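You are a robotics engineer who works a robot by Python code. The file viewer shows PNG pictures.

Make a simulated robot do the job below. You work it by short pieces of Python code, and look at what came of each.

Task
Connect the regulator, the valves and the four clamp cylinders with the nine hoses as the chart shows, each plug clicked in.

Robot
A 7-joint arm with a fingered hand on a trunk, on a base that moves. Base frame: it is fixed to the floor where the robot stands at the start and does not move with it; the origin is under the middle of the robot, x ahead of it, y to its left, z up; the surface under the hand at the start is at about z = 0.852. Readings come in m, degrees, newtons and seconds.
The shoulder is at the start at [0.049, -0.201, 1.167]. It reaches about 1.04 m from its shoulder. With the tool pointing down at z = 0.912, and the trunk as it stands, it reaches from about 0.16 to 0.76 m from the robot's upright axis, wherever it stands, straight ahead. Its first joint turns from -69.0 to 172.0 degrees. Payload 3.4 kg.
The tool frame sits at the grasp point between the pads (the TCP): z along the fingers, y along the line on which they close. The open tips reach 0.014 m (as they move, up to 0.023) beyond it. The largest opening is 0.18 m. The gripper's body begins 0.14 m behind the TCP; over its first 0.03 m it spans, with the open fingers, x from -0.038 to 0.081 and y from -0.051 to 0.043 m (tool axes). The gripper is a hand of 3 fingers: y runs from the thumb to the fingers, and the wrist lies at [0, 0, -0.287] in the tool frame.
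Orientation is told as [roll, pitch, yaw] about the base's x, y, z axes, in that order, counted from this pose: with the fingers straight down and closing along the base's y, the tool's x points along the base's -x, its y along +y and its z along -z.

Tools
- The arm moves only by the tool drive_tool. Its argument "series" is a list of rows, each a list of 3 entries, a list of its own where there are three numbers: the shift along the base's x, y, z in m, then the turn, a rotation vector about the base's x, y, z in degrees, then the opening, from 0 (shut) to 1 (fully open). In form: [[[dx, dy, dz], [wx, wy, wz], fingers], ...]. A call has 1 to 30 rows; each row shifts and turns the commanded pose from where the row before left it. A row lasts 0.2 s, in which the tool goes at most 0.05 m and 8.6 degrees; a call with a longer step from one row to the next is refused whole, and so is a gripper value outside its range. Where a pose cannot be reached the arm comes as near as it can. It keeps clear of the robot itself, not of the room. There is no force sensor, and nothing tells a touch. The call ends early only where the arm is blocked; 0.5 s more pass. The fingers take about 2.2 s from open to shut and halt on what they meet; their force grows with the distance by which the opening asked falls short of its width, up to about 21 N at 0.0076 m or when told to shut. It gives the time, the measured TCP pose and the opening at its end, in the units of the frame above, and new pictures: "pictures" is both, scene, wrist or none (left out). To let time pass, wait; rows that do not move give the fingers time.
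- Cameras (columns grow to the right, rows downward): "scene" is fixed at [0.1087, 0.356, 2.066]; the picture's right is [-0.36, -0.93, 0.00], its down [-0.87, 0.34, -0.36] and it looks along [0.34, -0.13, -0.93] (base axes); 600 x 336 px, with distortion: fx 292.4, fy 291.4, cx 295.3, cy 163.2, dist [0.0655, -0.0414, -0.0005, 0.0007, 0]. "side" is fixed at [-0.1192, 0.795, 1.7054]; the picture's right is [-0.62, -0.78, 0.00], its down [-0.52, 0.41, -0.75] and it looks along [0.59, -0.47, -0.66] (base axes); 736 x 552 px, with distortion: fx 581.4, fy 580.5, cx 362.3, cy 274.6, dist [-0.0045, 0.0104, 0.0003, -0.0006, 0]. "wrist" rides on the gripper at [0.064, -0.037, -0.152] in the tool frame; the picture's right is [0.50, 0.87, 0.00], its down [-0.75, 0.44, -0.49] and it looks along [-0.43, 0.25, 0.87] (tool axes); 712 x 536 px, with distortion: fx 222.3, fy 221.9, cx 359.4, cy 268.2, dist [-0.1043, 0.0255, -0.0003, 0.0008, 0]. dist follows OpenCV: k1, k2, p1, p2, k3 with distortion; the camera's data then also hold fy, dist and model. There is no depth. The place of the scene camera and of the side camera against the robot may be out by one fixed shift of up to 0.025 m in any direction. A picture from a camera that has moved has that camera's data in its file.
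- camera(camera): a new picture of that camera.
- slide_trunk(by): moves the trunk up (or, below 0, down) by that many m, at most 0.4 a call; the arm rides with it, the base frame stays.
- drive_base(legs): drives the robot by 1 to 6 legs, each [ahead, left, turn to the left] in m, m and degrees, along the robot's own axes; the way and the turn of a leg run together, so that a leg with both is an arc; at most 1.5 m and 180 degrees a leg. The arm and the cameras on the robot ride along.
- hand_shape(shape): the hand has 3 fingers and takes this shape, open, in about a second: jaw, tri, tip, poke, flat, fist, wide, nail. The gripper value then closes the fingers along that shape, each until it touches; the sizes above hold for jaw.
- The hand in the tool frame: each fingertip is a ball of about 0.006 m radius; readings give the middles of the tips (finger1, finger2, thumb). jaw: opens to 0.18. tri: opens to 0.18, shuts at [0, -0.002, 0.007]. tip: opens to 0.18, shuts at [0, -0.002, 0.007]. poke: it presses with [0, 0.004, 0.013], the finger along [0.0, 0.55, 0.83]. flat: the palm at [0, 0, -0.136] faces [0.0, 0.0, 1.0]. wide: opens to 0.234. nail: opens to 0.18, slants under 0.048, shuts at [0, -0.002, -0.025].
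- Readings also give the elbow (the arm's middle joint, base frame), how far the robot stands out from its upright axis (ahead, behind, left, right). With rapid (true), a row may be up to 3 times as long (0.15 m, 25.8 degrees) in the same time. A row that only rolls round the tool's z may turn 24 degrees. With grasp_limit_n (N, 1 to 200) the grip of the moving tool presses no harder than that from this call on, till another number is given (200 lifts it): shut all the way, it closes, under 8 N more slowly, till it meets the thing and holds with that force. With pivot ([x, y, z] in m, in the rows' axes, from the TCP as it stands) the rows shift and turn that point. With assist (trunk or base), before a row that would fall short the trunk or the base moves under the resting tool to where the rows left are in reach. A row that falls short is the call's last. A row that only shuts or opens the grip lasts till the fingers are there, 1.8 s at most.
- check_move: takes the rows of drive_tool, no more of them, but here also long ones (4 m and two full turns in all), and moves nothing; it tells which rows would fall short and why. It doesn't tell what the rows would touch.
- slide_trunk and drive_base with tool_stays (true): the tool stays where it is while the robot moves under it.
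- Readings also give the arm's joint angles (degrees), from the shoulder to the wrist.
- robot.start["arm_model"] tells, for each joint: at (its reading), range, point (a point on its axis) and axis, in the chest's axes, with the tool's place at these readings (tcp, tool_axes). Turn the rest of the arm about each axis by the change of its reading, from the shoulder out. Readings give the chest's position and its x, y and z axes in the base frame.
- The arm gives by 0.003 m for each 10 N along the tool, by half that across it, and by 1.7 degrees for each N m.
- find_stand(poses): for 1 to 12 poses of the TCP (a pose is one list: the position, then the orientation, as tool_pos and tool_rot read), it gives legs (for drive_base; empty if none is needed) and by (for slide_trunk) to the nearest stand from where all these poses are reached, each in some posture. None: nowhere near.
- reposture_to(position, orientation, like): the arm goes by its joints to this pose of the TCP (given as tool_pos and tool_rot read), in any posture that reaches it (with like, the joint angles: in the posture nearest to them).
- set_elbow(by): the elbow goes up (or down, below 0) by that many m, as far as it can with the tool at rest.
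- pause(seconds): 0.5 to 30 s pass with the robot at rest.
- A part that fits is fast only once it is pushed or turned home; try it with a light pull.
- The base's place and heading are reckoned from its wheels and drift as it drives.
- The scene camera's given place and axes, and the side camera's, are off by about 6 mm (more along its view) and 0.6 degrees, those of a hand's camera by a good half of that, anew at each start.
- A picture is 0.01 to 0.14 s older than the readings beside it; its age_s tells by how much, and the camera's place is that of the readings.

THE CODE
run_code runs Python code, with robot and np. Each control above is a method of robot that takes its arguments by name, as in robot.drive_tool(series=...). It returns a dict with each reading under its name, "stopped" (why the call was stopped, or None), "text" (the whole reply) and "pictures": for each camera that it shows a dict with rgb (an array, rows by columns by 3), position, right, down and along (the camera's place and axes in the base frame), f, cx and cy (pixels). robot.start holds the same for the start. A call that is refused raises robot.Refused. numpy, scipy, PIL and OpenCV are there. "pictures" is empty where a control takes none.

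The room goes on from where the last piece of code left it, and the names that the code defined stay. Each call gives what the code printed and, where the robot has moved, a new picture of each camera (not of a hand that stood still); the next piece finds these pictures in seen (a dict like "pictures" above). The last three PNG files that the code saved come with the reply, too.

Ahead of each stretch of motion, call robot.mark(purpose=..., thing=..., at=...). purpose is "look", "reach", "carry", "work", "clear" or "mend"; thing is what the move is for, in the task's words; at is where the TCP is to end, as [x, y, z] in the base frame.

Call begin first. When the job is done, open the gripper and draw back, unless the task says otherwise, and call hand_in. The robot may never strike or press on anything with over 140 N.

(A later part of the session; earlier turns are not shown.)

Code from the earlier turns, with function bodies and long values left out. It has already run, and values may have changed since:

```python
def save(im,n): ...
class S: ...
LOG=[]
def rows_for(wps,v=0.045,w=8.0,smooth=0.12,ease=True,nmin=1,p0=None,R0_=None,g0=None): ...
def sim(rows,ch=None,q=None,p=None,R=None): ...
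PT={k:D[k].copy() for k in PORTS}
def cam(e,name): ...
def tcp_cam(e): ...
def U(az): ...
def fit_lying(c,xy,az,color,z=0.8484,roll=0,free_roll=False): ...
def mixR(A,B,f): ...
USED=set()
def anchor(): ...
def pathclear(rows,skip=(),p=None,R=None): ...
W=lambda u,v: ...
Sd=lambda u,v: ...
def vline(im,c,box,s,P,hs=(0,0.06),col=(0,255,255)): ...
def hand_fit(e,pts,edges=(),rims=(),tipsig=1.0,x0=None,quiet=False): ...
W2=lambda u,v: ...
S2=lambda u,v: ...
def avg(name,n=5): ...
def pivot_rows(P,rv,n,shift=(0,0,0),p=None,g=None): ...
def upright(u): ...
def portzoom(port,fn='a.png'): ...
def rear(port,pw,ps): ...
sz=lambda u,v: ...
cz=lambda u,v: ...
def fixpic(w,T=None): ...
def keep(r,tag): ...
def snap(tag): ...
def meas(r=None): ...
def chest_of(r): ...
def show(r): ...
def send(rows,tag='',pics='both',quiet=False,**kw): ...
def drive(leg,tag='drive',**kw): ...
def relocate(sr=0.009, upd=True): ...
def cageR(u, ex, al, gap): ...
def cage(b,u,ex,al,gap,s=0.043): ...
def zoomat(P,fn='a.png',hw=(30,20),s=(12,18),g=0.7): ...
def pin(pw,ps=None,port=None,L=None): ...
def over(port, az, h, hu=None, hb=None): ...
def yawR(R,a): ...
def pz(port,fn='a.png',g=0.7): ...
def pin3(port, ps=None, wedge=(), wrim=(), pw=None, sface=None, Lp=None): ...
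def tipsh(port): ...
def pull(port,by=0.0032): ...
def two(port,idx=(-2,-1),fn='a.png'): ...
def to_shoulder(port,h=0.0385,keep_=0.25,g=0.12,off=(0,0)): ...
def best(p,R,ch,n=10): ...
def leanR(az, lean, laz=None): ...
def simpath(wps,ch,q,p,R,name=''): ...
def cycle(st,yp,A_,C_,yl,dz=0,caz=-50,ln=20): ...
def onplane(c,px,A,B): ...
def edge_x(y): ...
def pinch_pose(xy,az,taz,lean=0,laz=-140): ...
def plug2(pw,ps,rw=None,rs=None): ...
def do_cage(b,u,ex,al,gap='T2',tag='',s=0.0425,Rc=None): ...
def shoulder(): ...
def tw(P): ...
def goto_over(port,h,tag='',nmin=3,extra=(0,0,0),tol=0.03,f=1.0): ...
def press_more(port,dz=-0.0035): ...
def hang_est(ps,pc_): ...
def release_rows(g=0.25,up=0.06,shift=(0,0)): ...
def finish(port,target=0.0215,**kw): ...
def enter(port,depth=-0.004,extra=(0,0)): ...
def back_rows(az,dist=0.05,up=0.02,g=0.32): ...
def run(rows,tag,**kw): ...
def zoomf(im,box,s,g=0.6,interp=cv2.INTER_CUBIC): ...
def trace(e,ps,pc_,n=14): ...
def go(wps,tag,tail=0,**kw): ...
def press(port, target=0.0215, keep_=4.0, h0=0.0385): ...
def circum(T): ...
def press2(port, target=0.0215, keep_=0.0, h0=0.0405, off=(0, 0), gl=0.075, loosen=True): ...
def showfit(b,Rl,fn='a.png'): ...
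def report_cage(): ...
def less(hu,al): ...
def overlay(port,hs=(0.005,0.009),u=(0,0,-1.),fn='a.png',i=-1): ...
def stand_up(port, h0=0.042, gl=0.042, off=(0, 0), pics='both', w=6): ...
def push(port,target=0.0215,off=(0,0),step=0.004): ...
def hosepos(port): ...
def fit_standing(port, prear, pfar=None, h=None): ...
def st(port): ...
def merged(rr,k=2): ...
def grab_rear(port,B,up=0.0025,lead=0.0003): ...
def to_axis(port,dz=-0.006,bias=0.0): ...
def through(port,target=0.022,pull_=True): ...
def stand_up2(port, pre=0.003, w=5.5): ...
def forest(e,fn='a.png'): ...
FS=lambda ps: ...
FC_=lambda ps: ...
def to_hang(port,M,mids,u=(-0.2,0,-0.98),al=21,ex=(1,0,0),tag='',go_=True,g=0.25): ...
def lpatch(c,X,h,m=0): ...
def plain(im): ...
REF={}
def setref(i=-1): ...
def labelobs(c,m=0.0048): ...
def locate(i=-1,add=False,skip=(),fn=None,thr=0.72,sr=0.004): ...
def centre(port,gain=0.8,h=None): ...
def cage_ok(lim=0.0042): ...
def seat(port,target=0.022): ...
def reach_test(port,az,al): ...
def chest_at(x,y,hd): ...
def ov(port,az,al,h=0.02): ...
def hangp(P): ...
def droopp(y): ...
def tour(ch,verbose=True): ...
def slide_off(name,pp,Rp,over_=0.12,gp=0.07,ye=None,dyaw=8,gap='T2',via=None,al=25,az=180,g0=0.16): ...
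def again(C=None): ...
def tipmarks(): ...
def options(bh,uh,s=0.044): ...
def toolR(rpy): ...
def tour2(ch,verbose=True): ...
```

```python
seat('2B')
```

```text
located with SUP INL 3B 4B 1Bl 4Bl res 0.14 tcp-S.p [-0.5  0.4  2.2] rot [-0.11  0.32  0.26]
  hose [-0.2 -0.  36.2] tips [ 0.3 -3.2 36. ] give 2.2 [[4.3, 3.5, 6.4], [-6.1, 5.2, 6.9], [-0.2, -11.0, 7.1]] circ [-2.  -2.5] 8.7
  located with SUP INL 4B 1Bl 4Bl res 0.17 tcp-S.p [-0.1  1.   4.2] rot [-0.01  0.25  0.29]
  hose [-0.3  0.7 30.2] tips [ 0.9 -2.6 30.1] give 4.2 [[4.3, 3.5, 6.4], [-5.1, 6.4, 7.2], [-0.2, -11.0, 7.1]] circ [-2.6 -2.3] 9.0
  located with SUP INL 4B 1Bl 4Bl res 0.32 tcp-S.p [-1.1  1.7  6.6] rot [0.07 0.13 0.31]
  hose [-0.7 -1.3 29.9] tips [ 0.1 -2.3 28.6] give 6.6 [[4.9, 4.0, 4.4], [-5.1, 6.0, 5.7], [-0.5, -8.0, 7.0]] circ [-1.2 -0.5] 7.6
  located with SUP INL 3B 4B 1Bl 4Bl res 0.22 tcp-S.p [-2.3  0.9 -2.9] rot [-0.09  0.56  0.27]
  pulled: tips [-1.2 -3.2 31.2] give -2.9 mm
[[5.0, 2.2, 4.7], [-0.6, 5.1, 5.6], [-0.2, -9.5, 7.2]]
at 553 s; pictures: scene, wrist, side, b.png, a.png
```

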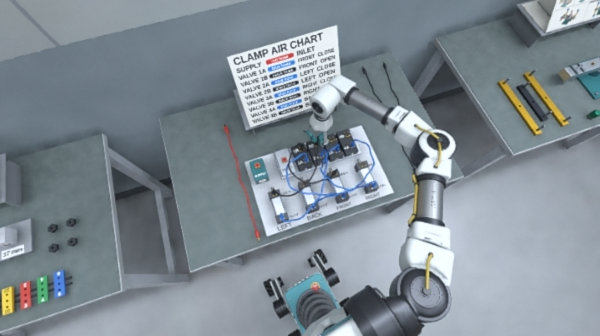

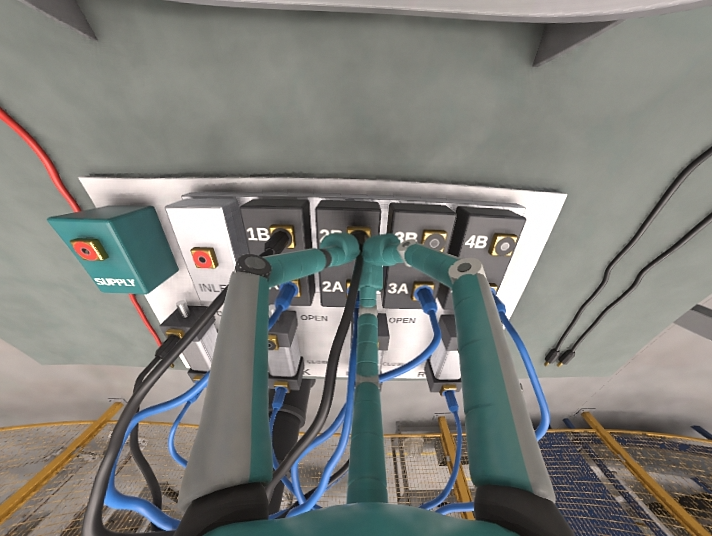

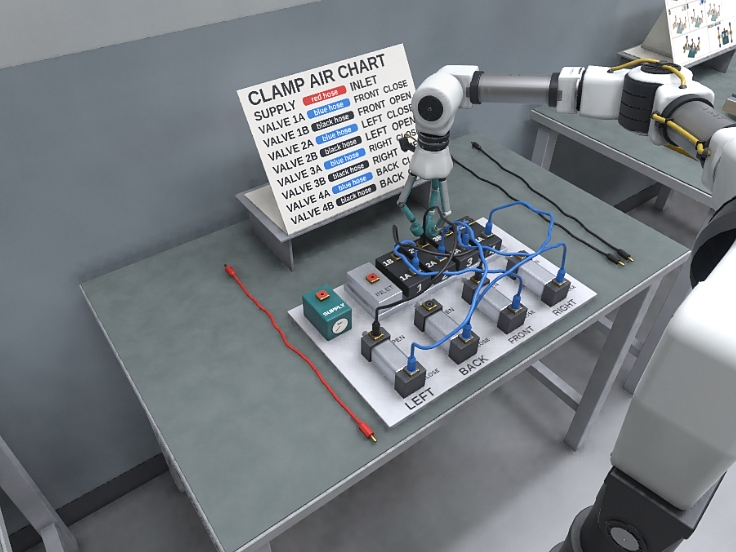

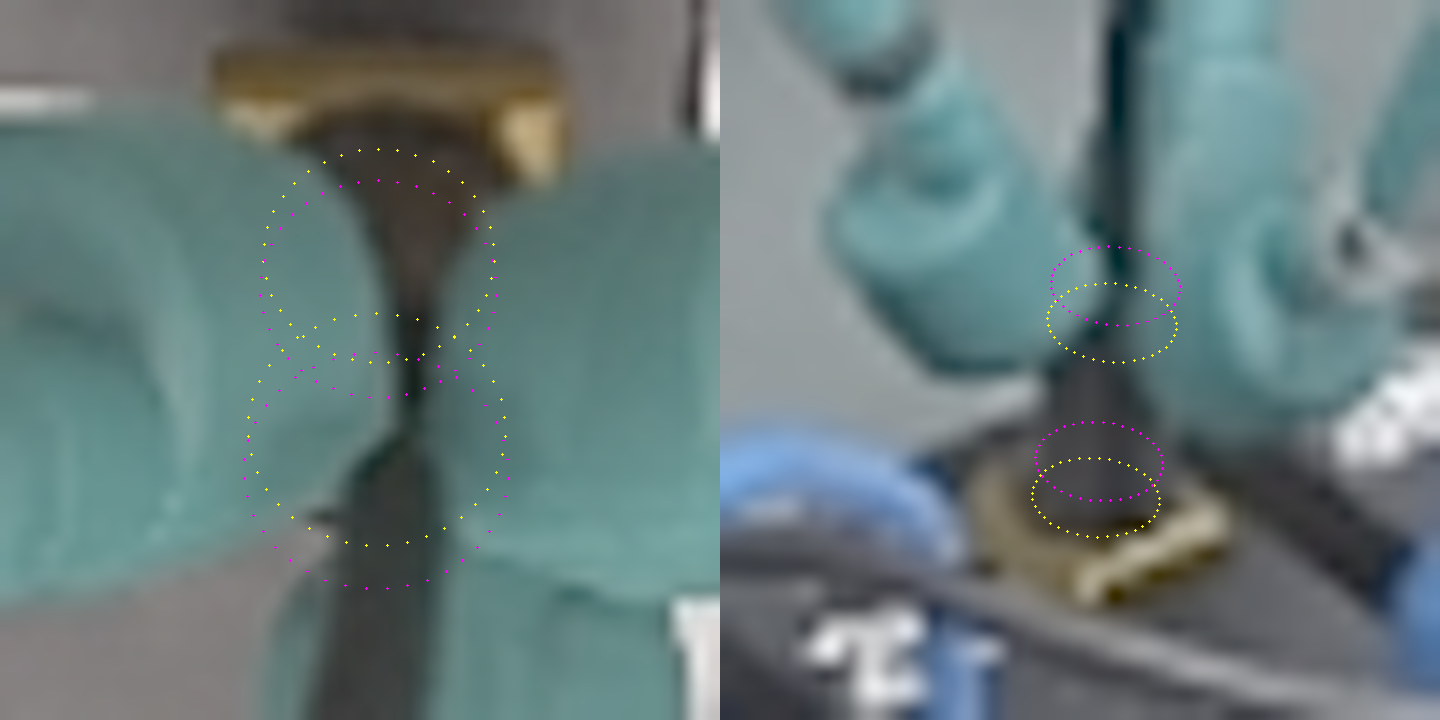

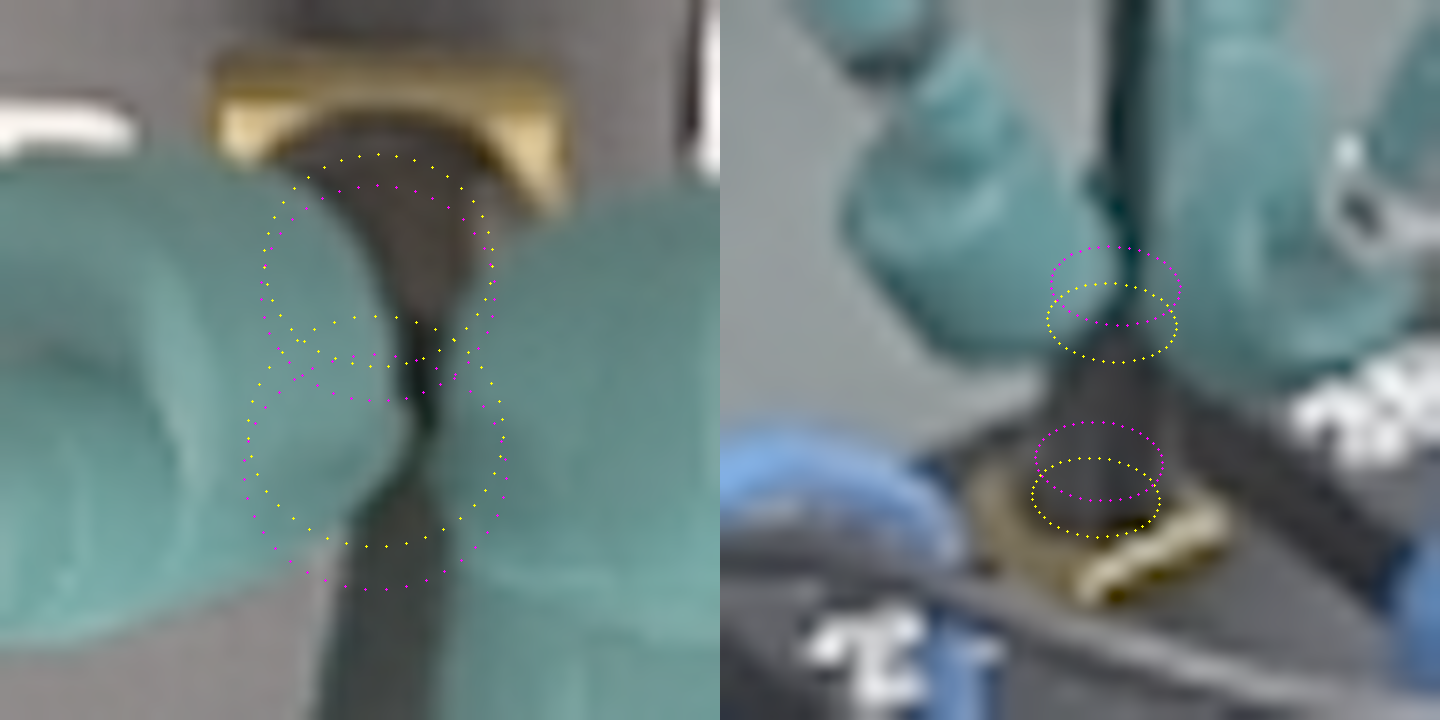

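```python
USED.add('2B'); anchor()
K4=(0.2904,-0.3017); pp,Rp=pinch_pose(K4,182,-85); pre=pp+[0,0,0.035]
rows,p1,w1=back_rows(-60,0.04,up=0.025,g=0.3)
wps=[w1,((0.605,-0.02,1.06),leanR(50,0),0.3),((0.585,-0.17,1.08),leanR(5,0),0.22),((0.44,-0.295,1.02),leanR(-55,0),0.18),(pre+[0.005,0,0.04],Rp,0.16),(pre,Rp,0.16,0.025)]
rr=rows+rows_for(wps,p0=p1,g0=0.3,smooth=0.1); pathclear(rr); sim(rr); o=robot.check_move(series=merged(rr)); print(len(rr),o['text'][:300])
if 'every row' in o['text']:
    robot.mark(purpose='clear',thing='plug in valve 2B',at=[0.605,-0.02,1.06]); send(rr[:7],'',pics=None,quiet=True)
    robot.mark(purpose='reach',thing='near plug of the third black hose',at=pp.tolist()); send(rr[7:]+[[[0,0,0],[0,0,0],0.16]],'pre k4')
    REF.clear(); locate(); e=LOG[-1]; b,Rl,azl=fit_lying(e['cam'],K4,182,'k',z=0.8476); print(b,azl); showfit(b,Rl)
```

```text
least clearance 23.4 mm ('p2B', 48) row 0 of 27
sim n 27 q [  75.   99. -104.   81.  -82.   62.   72.] worst 0.0001 margin 22 elbow [ 0.   -0.26  1.34]
27 every row is in reach
fingertips at the last pose, as now bent (base frame): [[0.313, -0.295, 0.886], [0.318, -0.291, 0.885], [0.319, -0.307, 0.884]]
t 560.0 stop None pos [ 0.3155 -0.2975  0.8932] err [0.9 0.3 4.6] rot [-0.1 -0.   0.1] w 0.0296 q [69, 100, -98, 82, -82, 61, 73] tips [[18.0, 11.4, 7.9], [-18.0, 11.0, 7.0], [-0.2, -21.3, 8.8]]
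  located: TOO FEW marks []
[ 0.2921 -0.3032  0.8476] 170.20937581326825
at 560 s; pictures: scene, wrist, side, a.png
```

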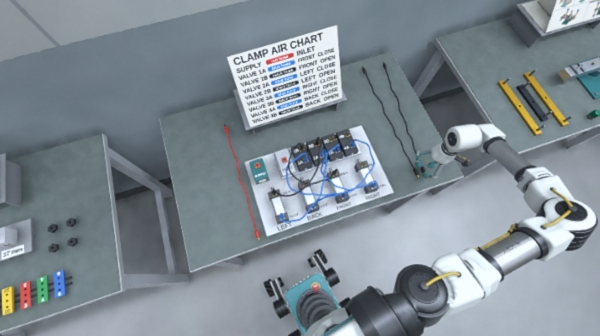

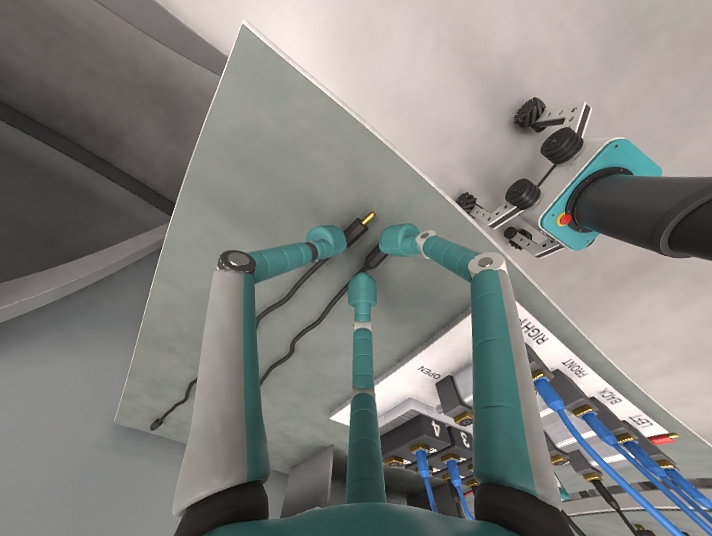

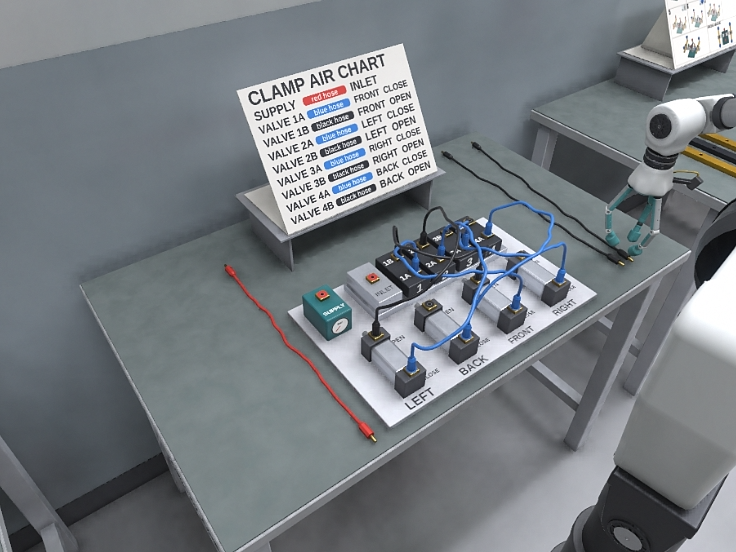

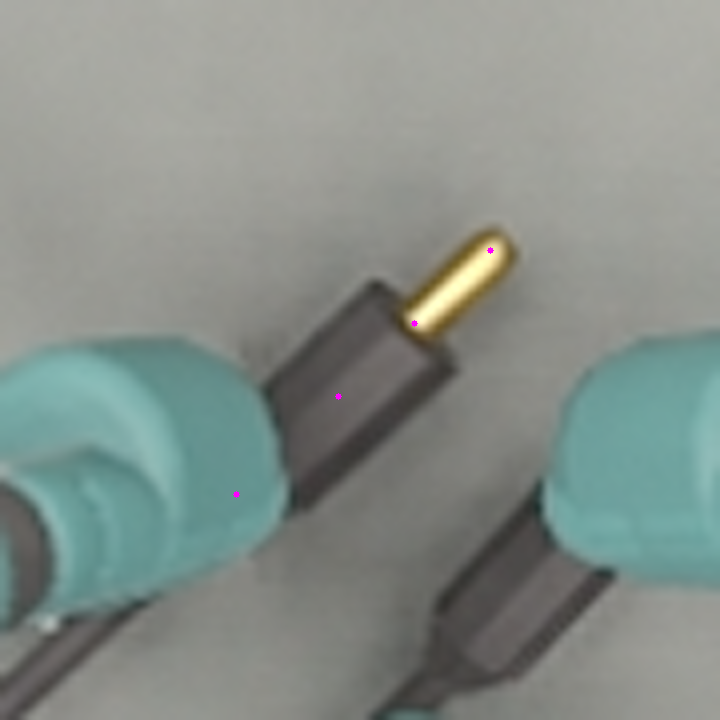

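```python
anchor(); pp,Rp=pinch_pose(b[:2],azl,-95); print(pp,edge_x(-0.305))
slide_off('k4',pp,Rp,over_=0.12,dyaw=12,ye=-0.307); tipmarks()
```

```text
[ 0.3165 -0.3044  0.8536] 0.23643000000000003
t 562.9 stop None pos [ 0.3171 -0.3044  0.8518] err [ 0.6 -0.  -2.8] rot [0.  0.3 0.3] w 0.0208 q [66, 96, -102, 77, -78, 56, 80] tips [[3.3, 6.2, 2.5], [-2.5, 5.0, 3.1], [0.3, -13.6, 4.5]]
  least clearance 30.1 mm ('table', 56) row 5 of 9
t 569.0 stop None pos [ 0.1728 -0.3113  0.8309] err [ 0.9 -1.3 -3.8] rot [ 0.1 -0.1  0.1] w 0.0371 q [64, 102, -109, 82, -81, 61, 45] tips [[21.4, 11.5, 7.5], [-20.9, 11.5, 7.3], [0.1, -24.7, 6.9]]
  tips in side zoom [[1287.0, 238.0], [1023.0, 217.0], [1145.0, 119.0]] r 33
at 569 s; pictures: scene, wrist, side, a.png
```

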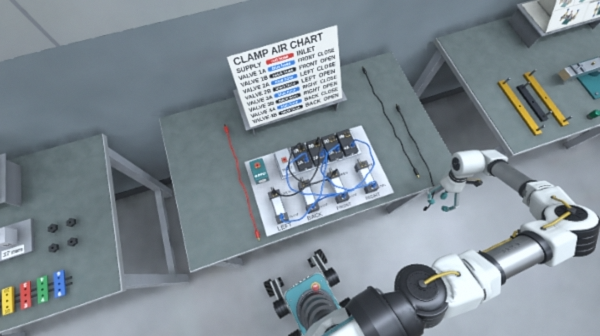

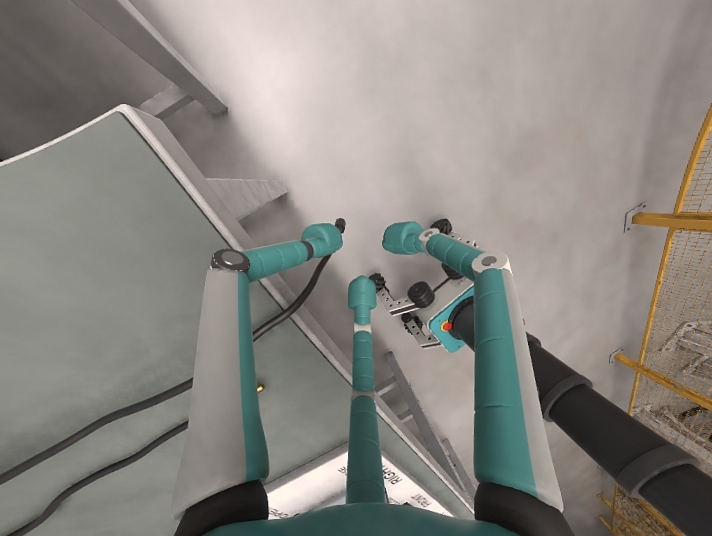

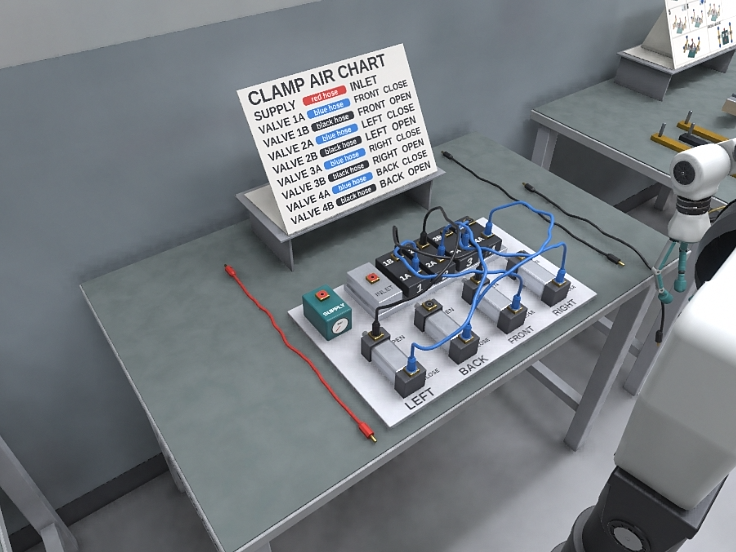

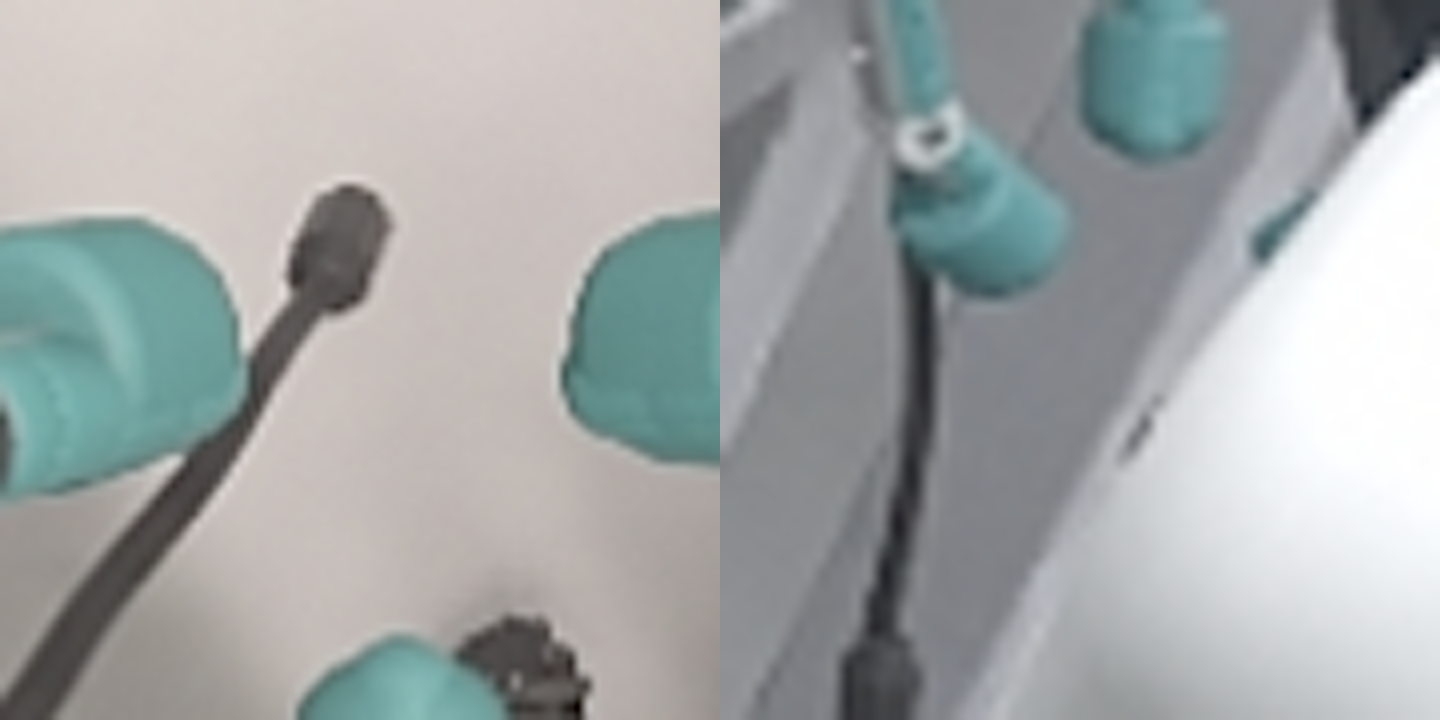

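```python
C=np.array([0.19,-0.31,0.715]); again(C); t0=LOG[-1]; save(zoomf(LOG[-1]['pics']['side']['rgb'],(500,160,700,360),4,0.8),'b.png'); tipmarks()
```

```text
tips in side zoom [[1528.0, 58.0], [1263.0, 38.0], [1385.0, -61.0]] r 33
at 571 s; pictures: a.png, b.png
```

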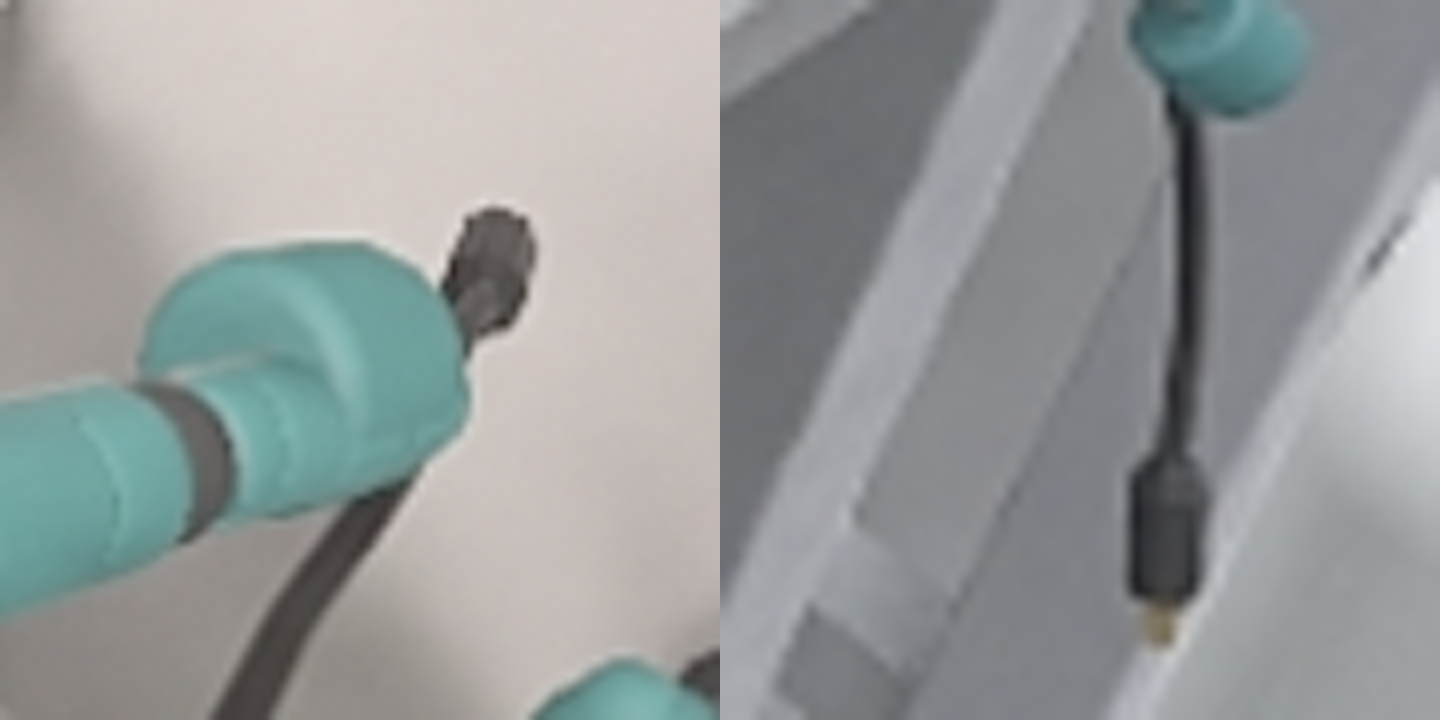

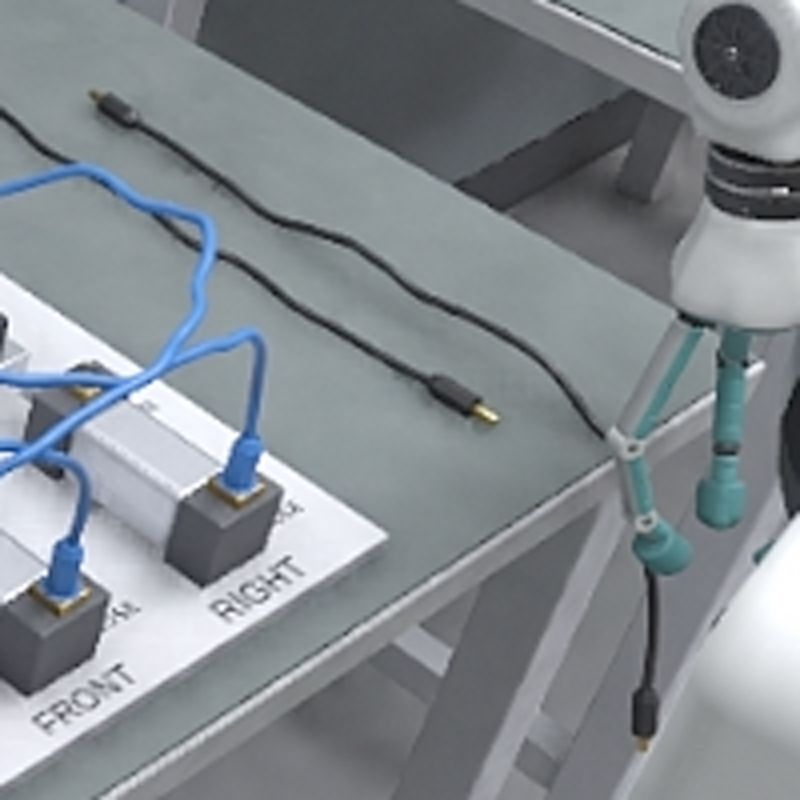

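```python
again(C); e=LOG[-1]
for k in (-3,-2,-1):
    print(np.abs(LOG[k]['pics']['side']['rgb'][180:196,520:540].astype(int)-e['pics']['side']['rgb'][180:196,520:540]).max(), np.abs(LOG[k]['pics']['side']['rgb'][325:352,650:668].astype(int)-e['pics']['side']['rgb'][325:352,650:668]).max())
```

```text
37 121
4 3
0 0
at 571 s; pictures: a.png
```

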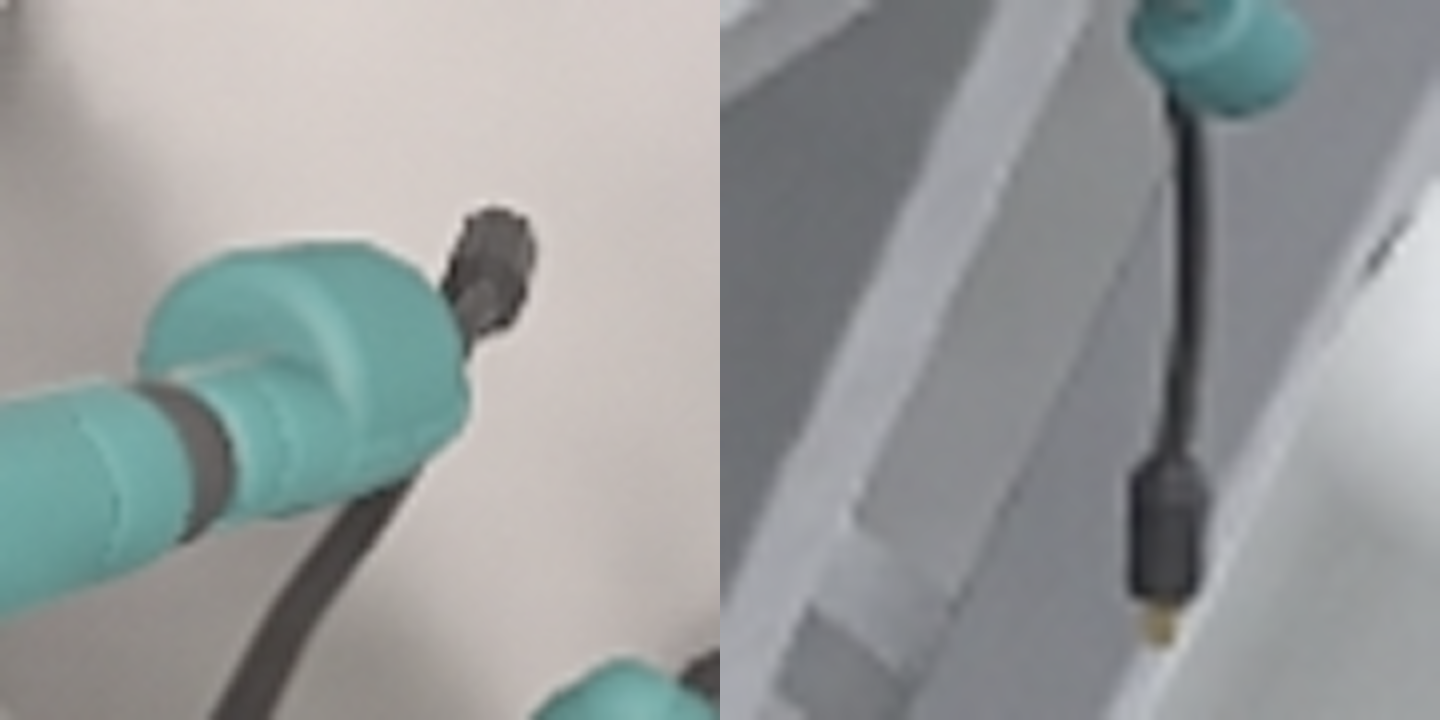

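```python
S.az0,S.pit0=180,75
bh,uh=plug2((509,224),(1151,623),rw=(482,296),rs=(1168,447)); options(bh,uh)
```

```text
ball [ 0.1574 -0.3063  0.6716] az 171 pitch 73 res [-0.7, 0.5, 1.0, 0.9, -0.3, 0.5, 1.0, -0.0, -0.1, -0.1]
[-0.0247 -0.0083  0.1583] [0.004  0.0532 0.9986] 3.0609681404958673
20 [(10, 26, 22), (0, 34, 19), (-10, 30, 21), (-20, 21, 27)]
24 [(10, 31, 25), (0, 40, 23), (-10, 35, 24), (-20, 27, 30)]
28 [(10, 37, 29), (0, 46, 27), (-10, 41, 28), (-20, 32, 33)]
at 571 s; pictures: none, as the robot has not moved
```

```python
anchor(); pc,Rc=cage(bh,uh,U(0),22,'T2',s=0.044); pre=pc+[-0.016,0,0.028]
robot.mark(purpose='reach',thing='plug at its shoulder',at=pc.tolist())
r=go([((S.p+pre)/2+[-0.008,0,0],mixR(S.R,Rc,0.6),0.2,0.025),(pre,Rc,0.2,0.02)],'pre cage k4',tail=1)
e=LOG[-1]; e['cam']=cam(e,'wrist'); e['tcp']=tcp_cam(e); C=bh-0.025*uh; zoomat(C,hw=(45,30),s=(8,12)); tipmarks()
```

```text
least clearance 29.8 mm ('table', 58) row 0 of 5
sim n 5 q [  66.  103. -135.   84.  -49.   21.   16.] worst 0.0001 margin 12 elbow [-0.04 -0.26  1.35]
t 573.5 stop None pos [ 0.1528 -0.3072  0.7486] err [-0.6  1.5 -0.1] rot [ 0.1 -0.   0.3] w 0.0371 q [70, 104, -138, 84, -53, 22, 18] tips [[21.4, 11.5, 7.5], [-20.9, 11.5, 7.3], [0.1, -24.7, 6.9]]
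  tips in side zoom [[1348.0, 325.0], [1116.0, 247.0], [1231.0, 154.0]] r 32
at 574 s; pictures: scene, wrist, side, a.png
```

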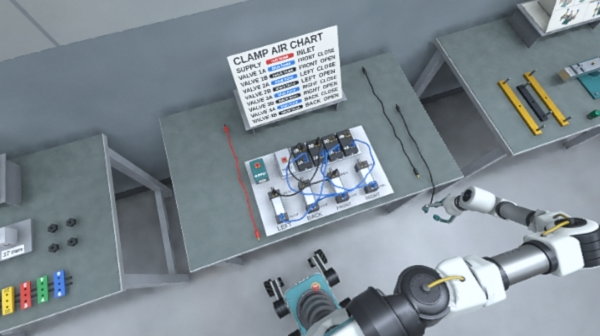

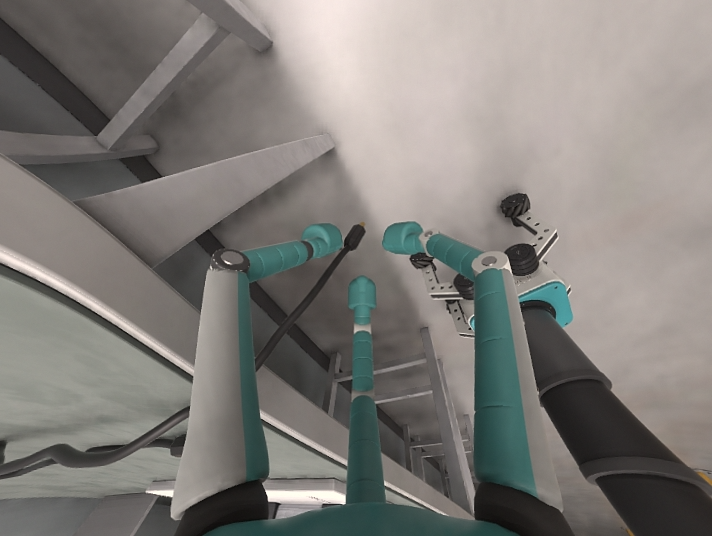

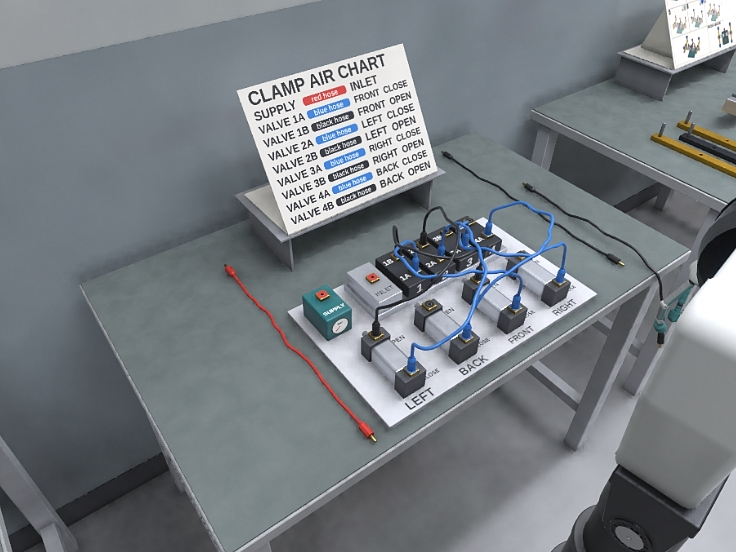

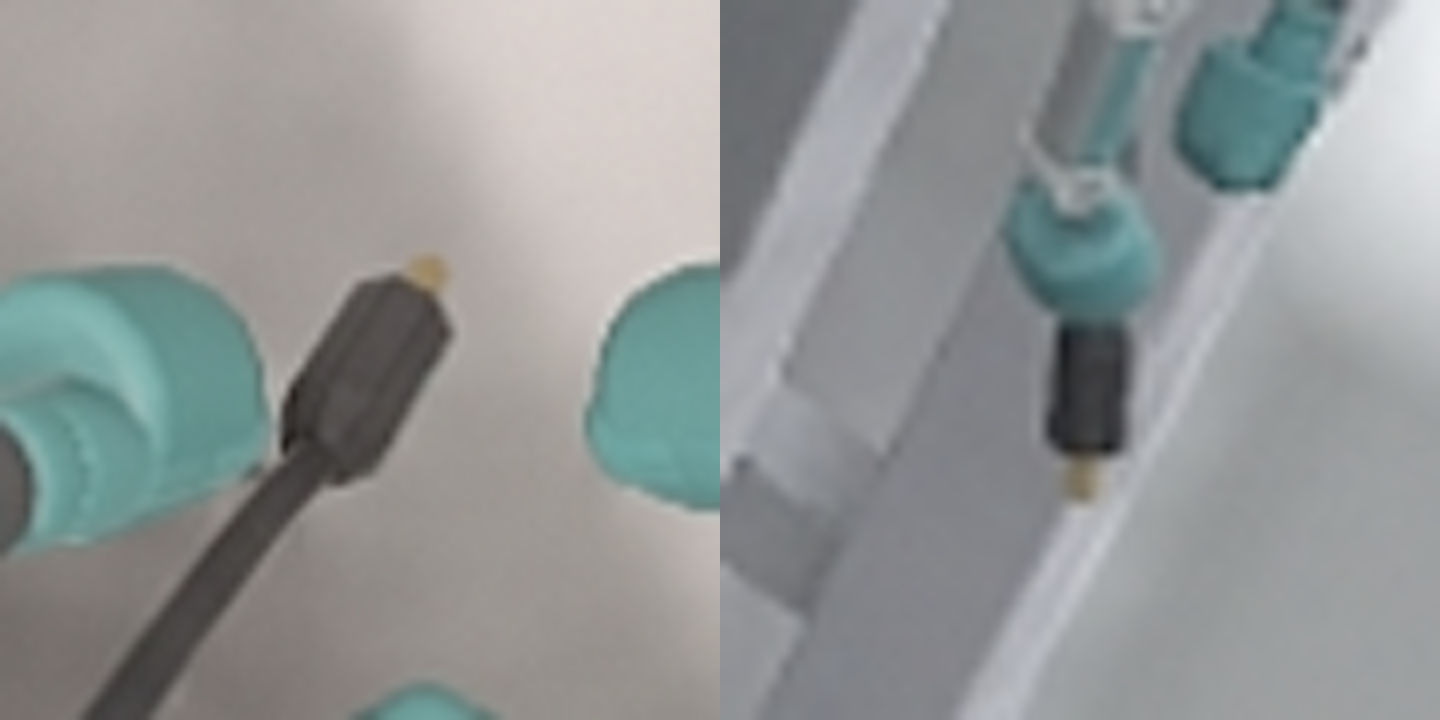

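```python
S.az0,S.pit0=172,73
bh,uh=plug2((428,274),(1072,481),rw=(316,455))
do_cage(bh,uh,[1,0,0],22,Rc=S.R.copy(),s=0.044,tag='k4'); report_cage(); pz(None)
```

```text
ball [ 0.1588 -0.3062  0.6702] az 178 pitch 73 res [-0.4, 0.2, 0.6, 0.7, -0.0, -0.0, 0.1, 0.0]
  least clearance 35.8 mm ('table', 64) row 3 of 6
t 576.2 stop None pos [ 0.1692 -0.3065  0.7198] err [-1.8  0.5  0.6] rot [ 0.1 -0.   0.3] w 0.0014 q [68, 98, -142, 82, -37, 17, 8] tips [[6.9, 3.4, 5.7], [-8.2, 6.1, 7.0], [0.1, -5.5, 8.1]]
  rho [7.6 9.1 6.9]
  tips [[6.9, 3.4, 5.7], [-8.2, 6.1, 7.0], [0.1, -5.5, 8.1]] circ [-1.1  2.4] 8.0
  predicted ball px [426 275]  predicted ball px [1074  459]
at 576 s; pictures: scene, wrist, side, a.png
```

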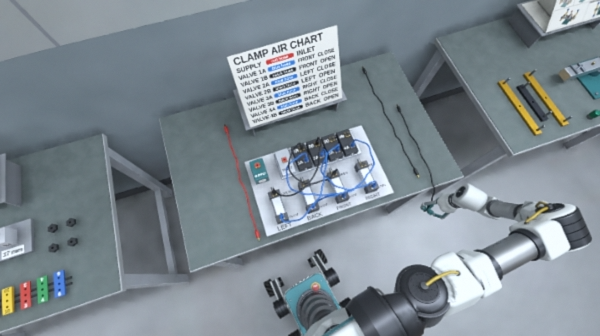

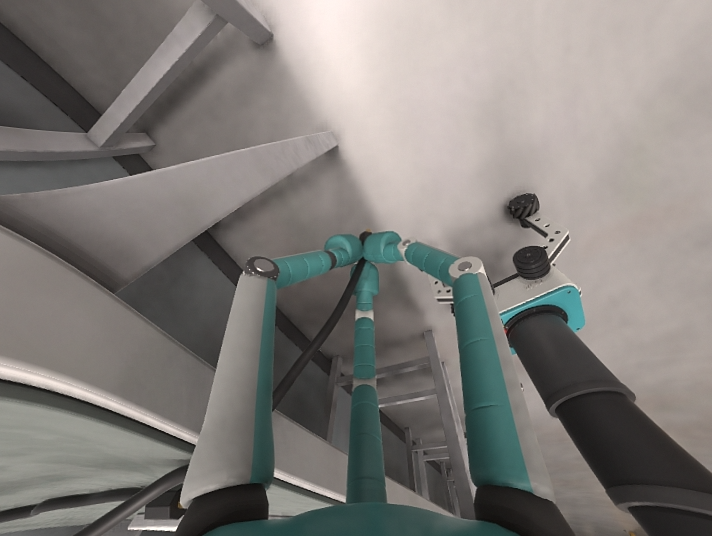

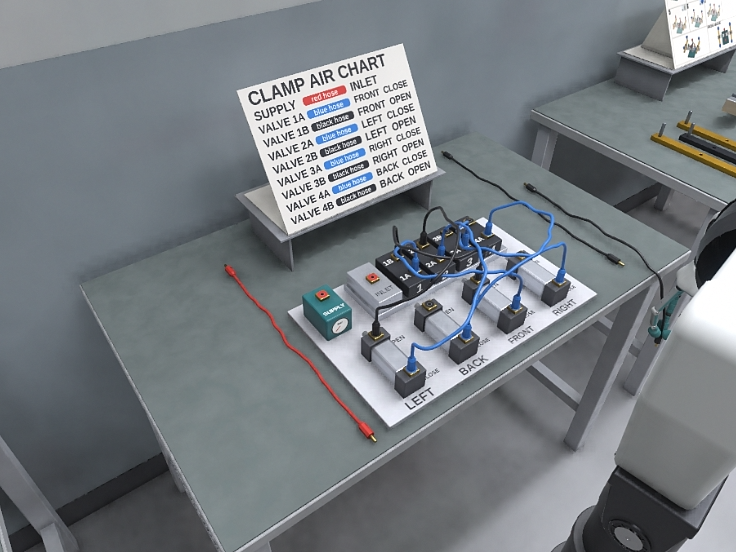

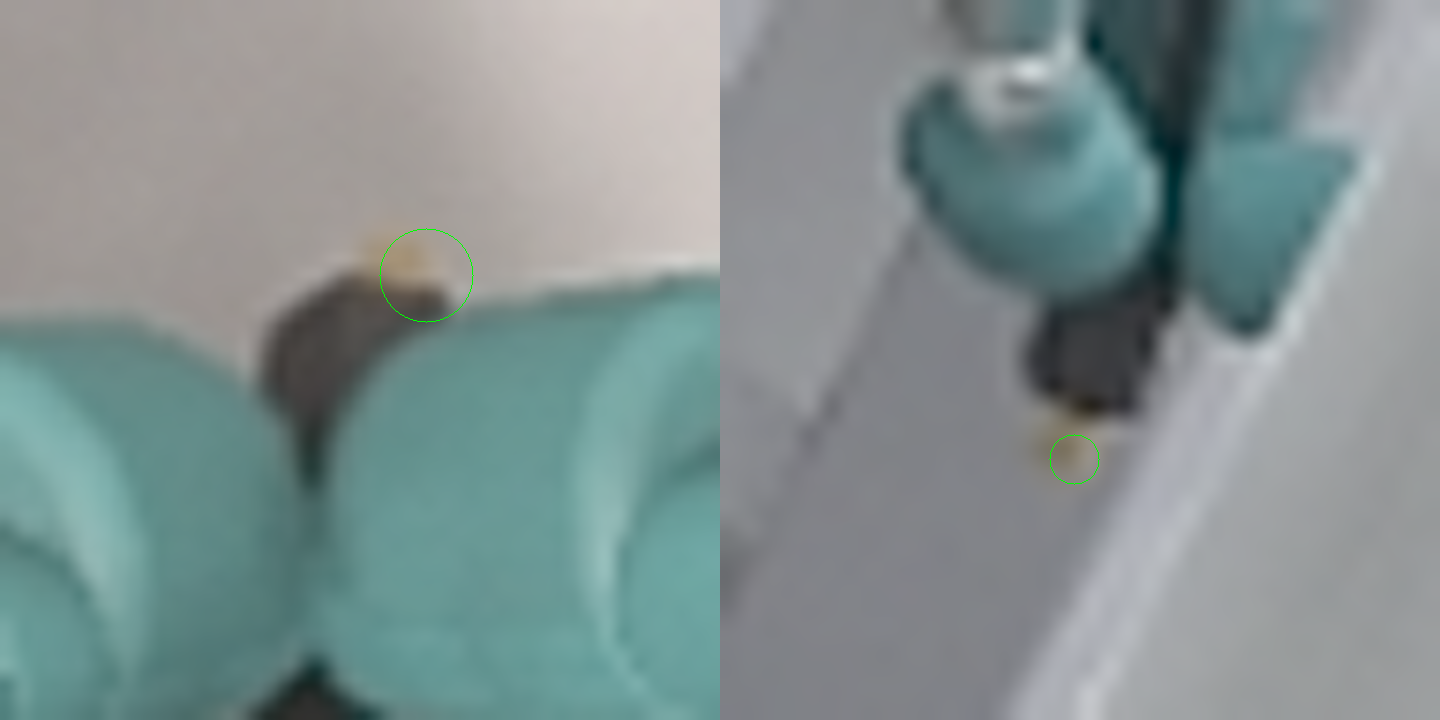

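```python
pin((397,268),(1051,441)); forest(LOG[-1],'b.png')
```

```text
hb [ 8.3  2.6 52.1] L 46.0 hu [0.184 0.043 0.982] alpha 10.9 res [[-0.8, 0.5], [0.3, 0.3]] axis [-0.088 -0.005 -0.996] 
at 576 s; pictures: b.png
```

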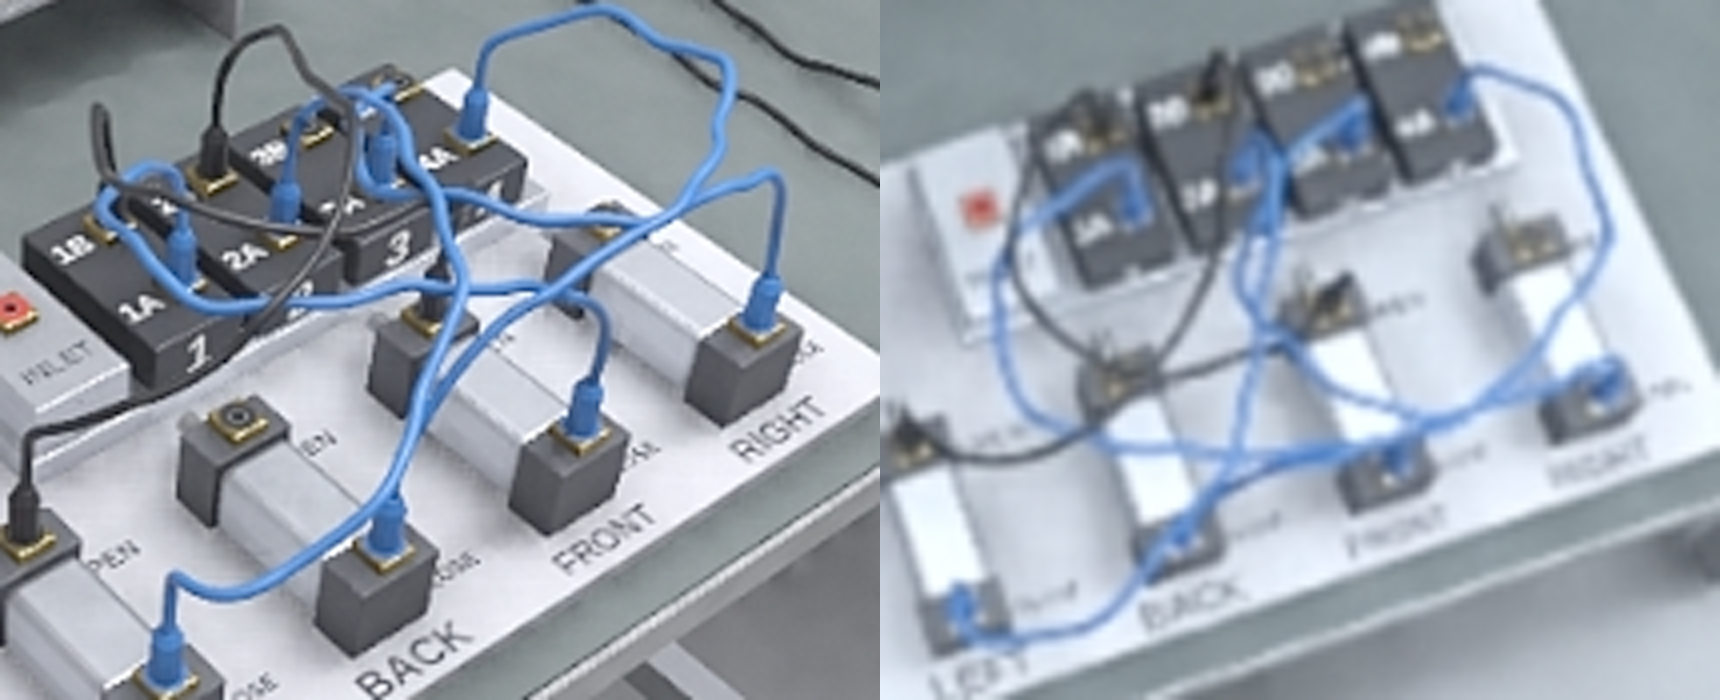

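```python
e=LOG[-1]
B4=trace(e,[(476,90),(487,50),(535,27),(595,8),(650,38),(722,58),(733,85),(716,150),(680,205),(610,255),(540,298),(470,340),(432,400),(400,460),(390,500)],[(1460,95),(1475,72),(1530,85),(1575,120),(1590,180),(1607,235),(1560,320),(1490,390),(1400,440),(1300,462),(1230,485),(1190,520)],n=16); print(B4.round(3))
B1=trace(e,[(383,135),(360,110),(360,165),(400,195),(460,195),(530,215),(620,218),(700,195),(760,175),(780,190),(770,280)],[(1352,125),(1355,105),(1300,140),(1260,210),(1240,275),(1290,345),(1370,405),(1450,415),(1530,390),(1610,365),(1605,380)],n=14); print(B1.round(3))
K2=trace(e,[(215,130),(225,65),(275,28),(310,70),(350,110),(348,200),(305,280),(240,345),(150,398),(60,425),(27,440),(25,485)],[(1212,85),(1222,55),(1240,95),(1225,180),(1205,280),(1160,365),(1100,425),(1010,460),(940,440),(905,405)],n=14); print(K2.round(3))
```

```text
length 0.528
[[ 0.51  -0.047  0.951]
 [ 0.499 -0.058  0.982]
 [ 0.473 -0.066  1.005]
 [ 0.44  -0.07   1.014]
 [ 0.409 -0.061  1.026]
 [ 0.378 -0.049  1.038]
 [ 0.352 -0.027  1.037]
 [ 0.335  0.003  1.036]
 [ 0.321  0.035  1.044]
 [ 0.311  0.068  1.046]
 [ 0.309  0.103  1.045]
 [ 0.315  0.137  1.035]
 [ 0.322  0.17   1.027]
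 [ 0.322  0.198  1.007]
 [ 0.324  0.207  0.974]
 [ 0.33   0.203  0.939]]
  length 0.513
[[ 0.519  0.019  0.941]
 [ 0.513  0.043  0.968]
 [ 0.495  0.07   0.991]
 [ 0.474  0.095  1.012]
 [ 0.447  0.122  1.021]
 [ 0.413  0.138  1.03 ]
 [ 0.377  0.134  1.046]
 [ 0.342  0.118  1.049]
 [ 0.316  0.089  1.052]
 [ 0.307  0.051  1.051]
 [ 0.311  0.014  1.039]
 [ 0.314 -0.018  1.016]
 [ 0.309 -0.034  0.982]
 [ 0.316 -0.047  0.945]]
  length 0.534
[[0.576 0.086 0.945]
 [0.568 0.088 0.983]
 [0.547 0.094 1.017]
 [0.512 0.103 1.036]
 [0.479 0.123 1.049]
 [0.449 0.145 1.066]
 [0.416 0.166 1.079]
 [0.388 0.195 1.078]
 [0.372 0.229 1.063]
 [0.366 0.267 1.049]
 [0.38  0.297 1.025]
 [0.405 0.317 1.   ]
 [0.432 0.325 0.971]
 [0.449 0.326 0.933]]
at 576 s; pictures: none, as the robot has not moved
```

```python
anchor(); pI,RI=over('RO',122,0.022,hu=less(np.array([0.866,0.45,1]),15),hb=np.array([0.0105,0.006,0.0515]))
robot.mark(purpose='carry',thing='black hose plug to RIGHT OPEN',at=pI.tolist())
top=np.array([0.15,-0.305,1.335])
r=go([(S.p+[-0.015,0,0.1],S.R,None,0.035),((0.15,-0.31,1.05),leanR(-40,8,tw(top))),(top,leanR(0,15,tw(top)),None,0.035)],'k4 top',smooth=0.1,tail=2)
report_cage()
```

```text
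least clearance 40.9 mm ('table', 64) row 0 of 18
sim n 18 q [ 58. 141. -45. 101. -72.  96. -20.] worst 0.0001 margin 3 elbow [-0.21 -0.17  1.51]
t 581.1 stop None pos [ 0.1488 -0.3042  1.3354] err [-1.2  0.8  0.4] rot [-0.1 -0.1  0.3] w 0.0009 q [62, 139, -43, 102, -75, 100, -19] tips [[7.2, 2.6, 7.5], [-8.6, 6.2, 7.4], [0.1, -5.5, 8.1]]
  tips [[7.2, 2.6, 7.5], [-8.6, 6.2, 7.4], [0.1, -5.5, 8.1]] circ [-1.1  2.7] 8.3
at 582 s; pictures: scene, wrist, side
```

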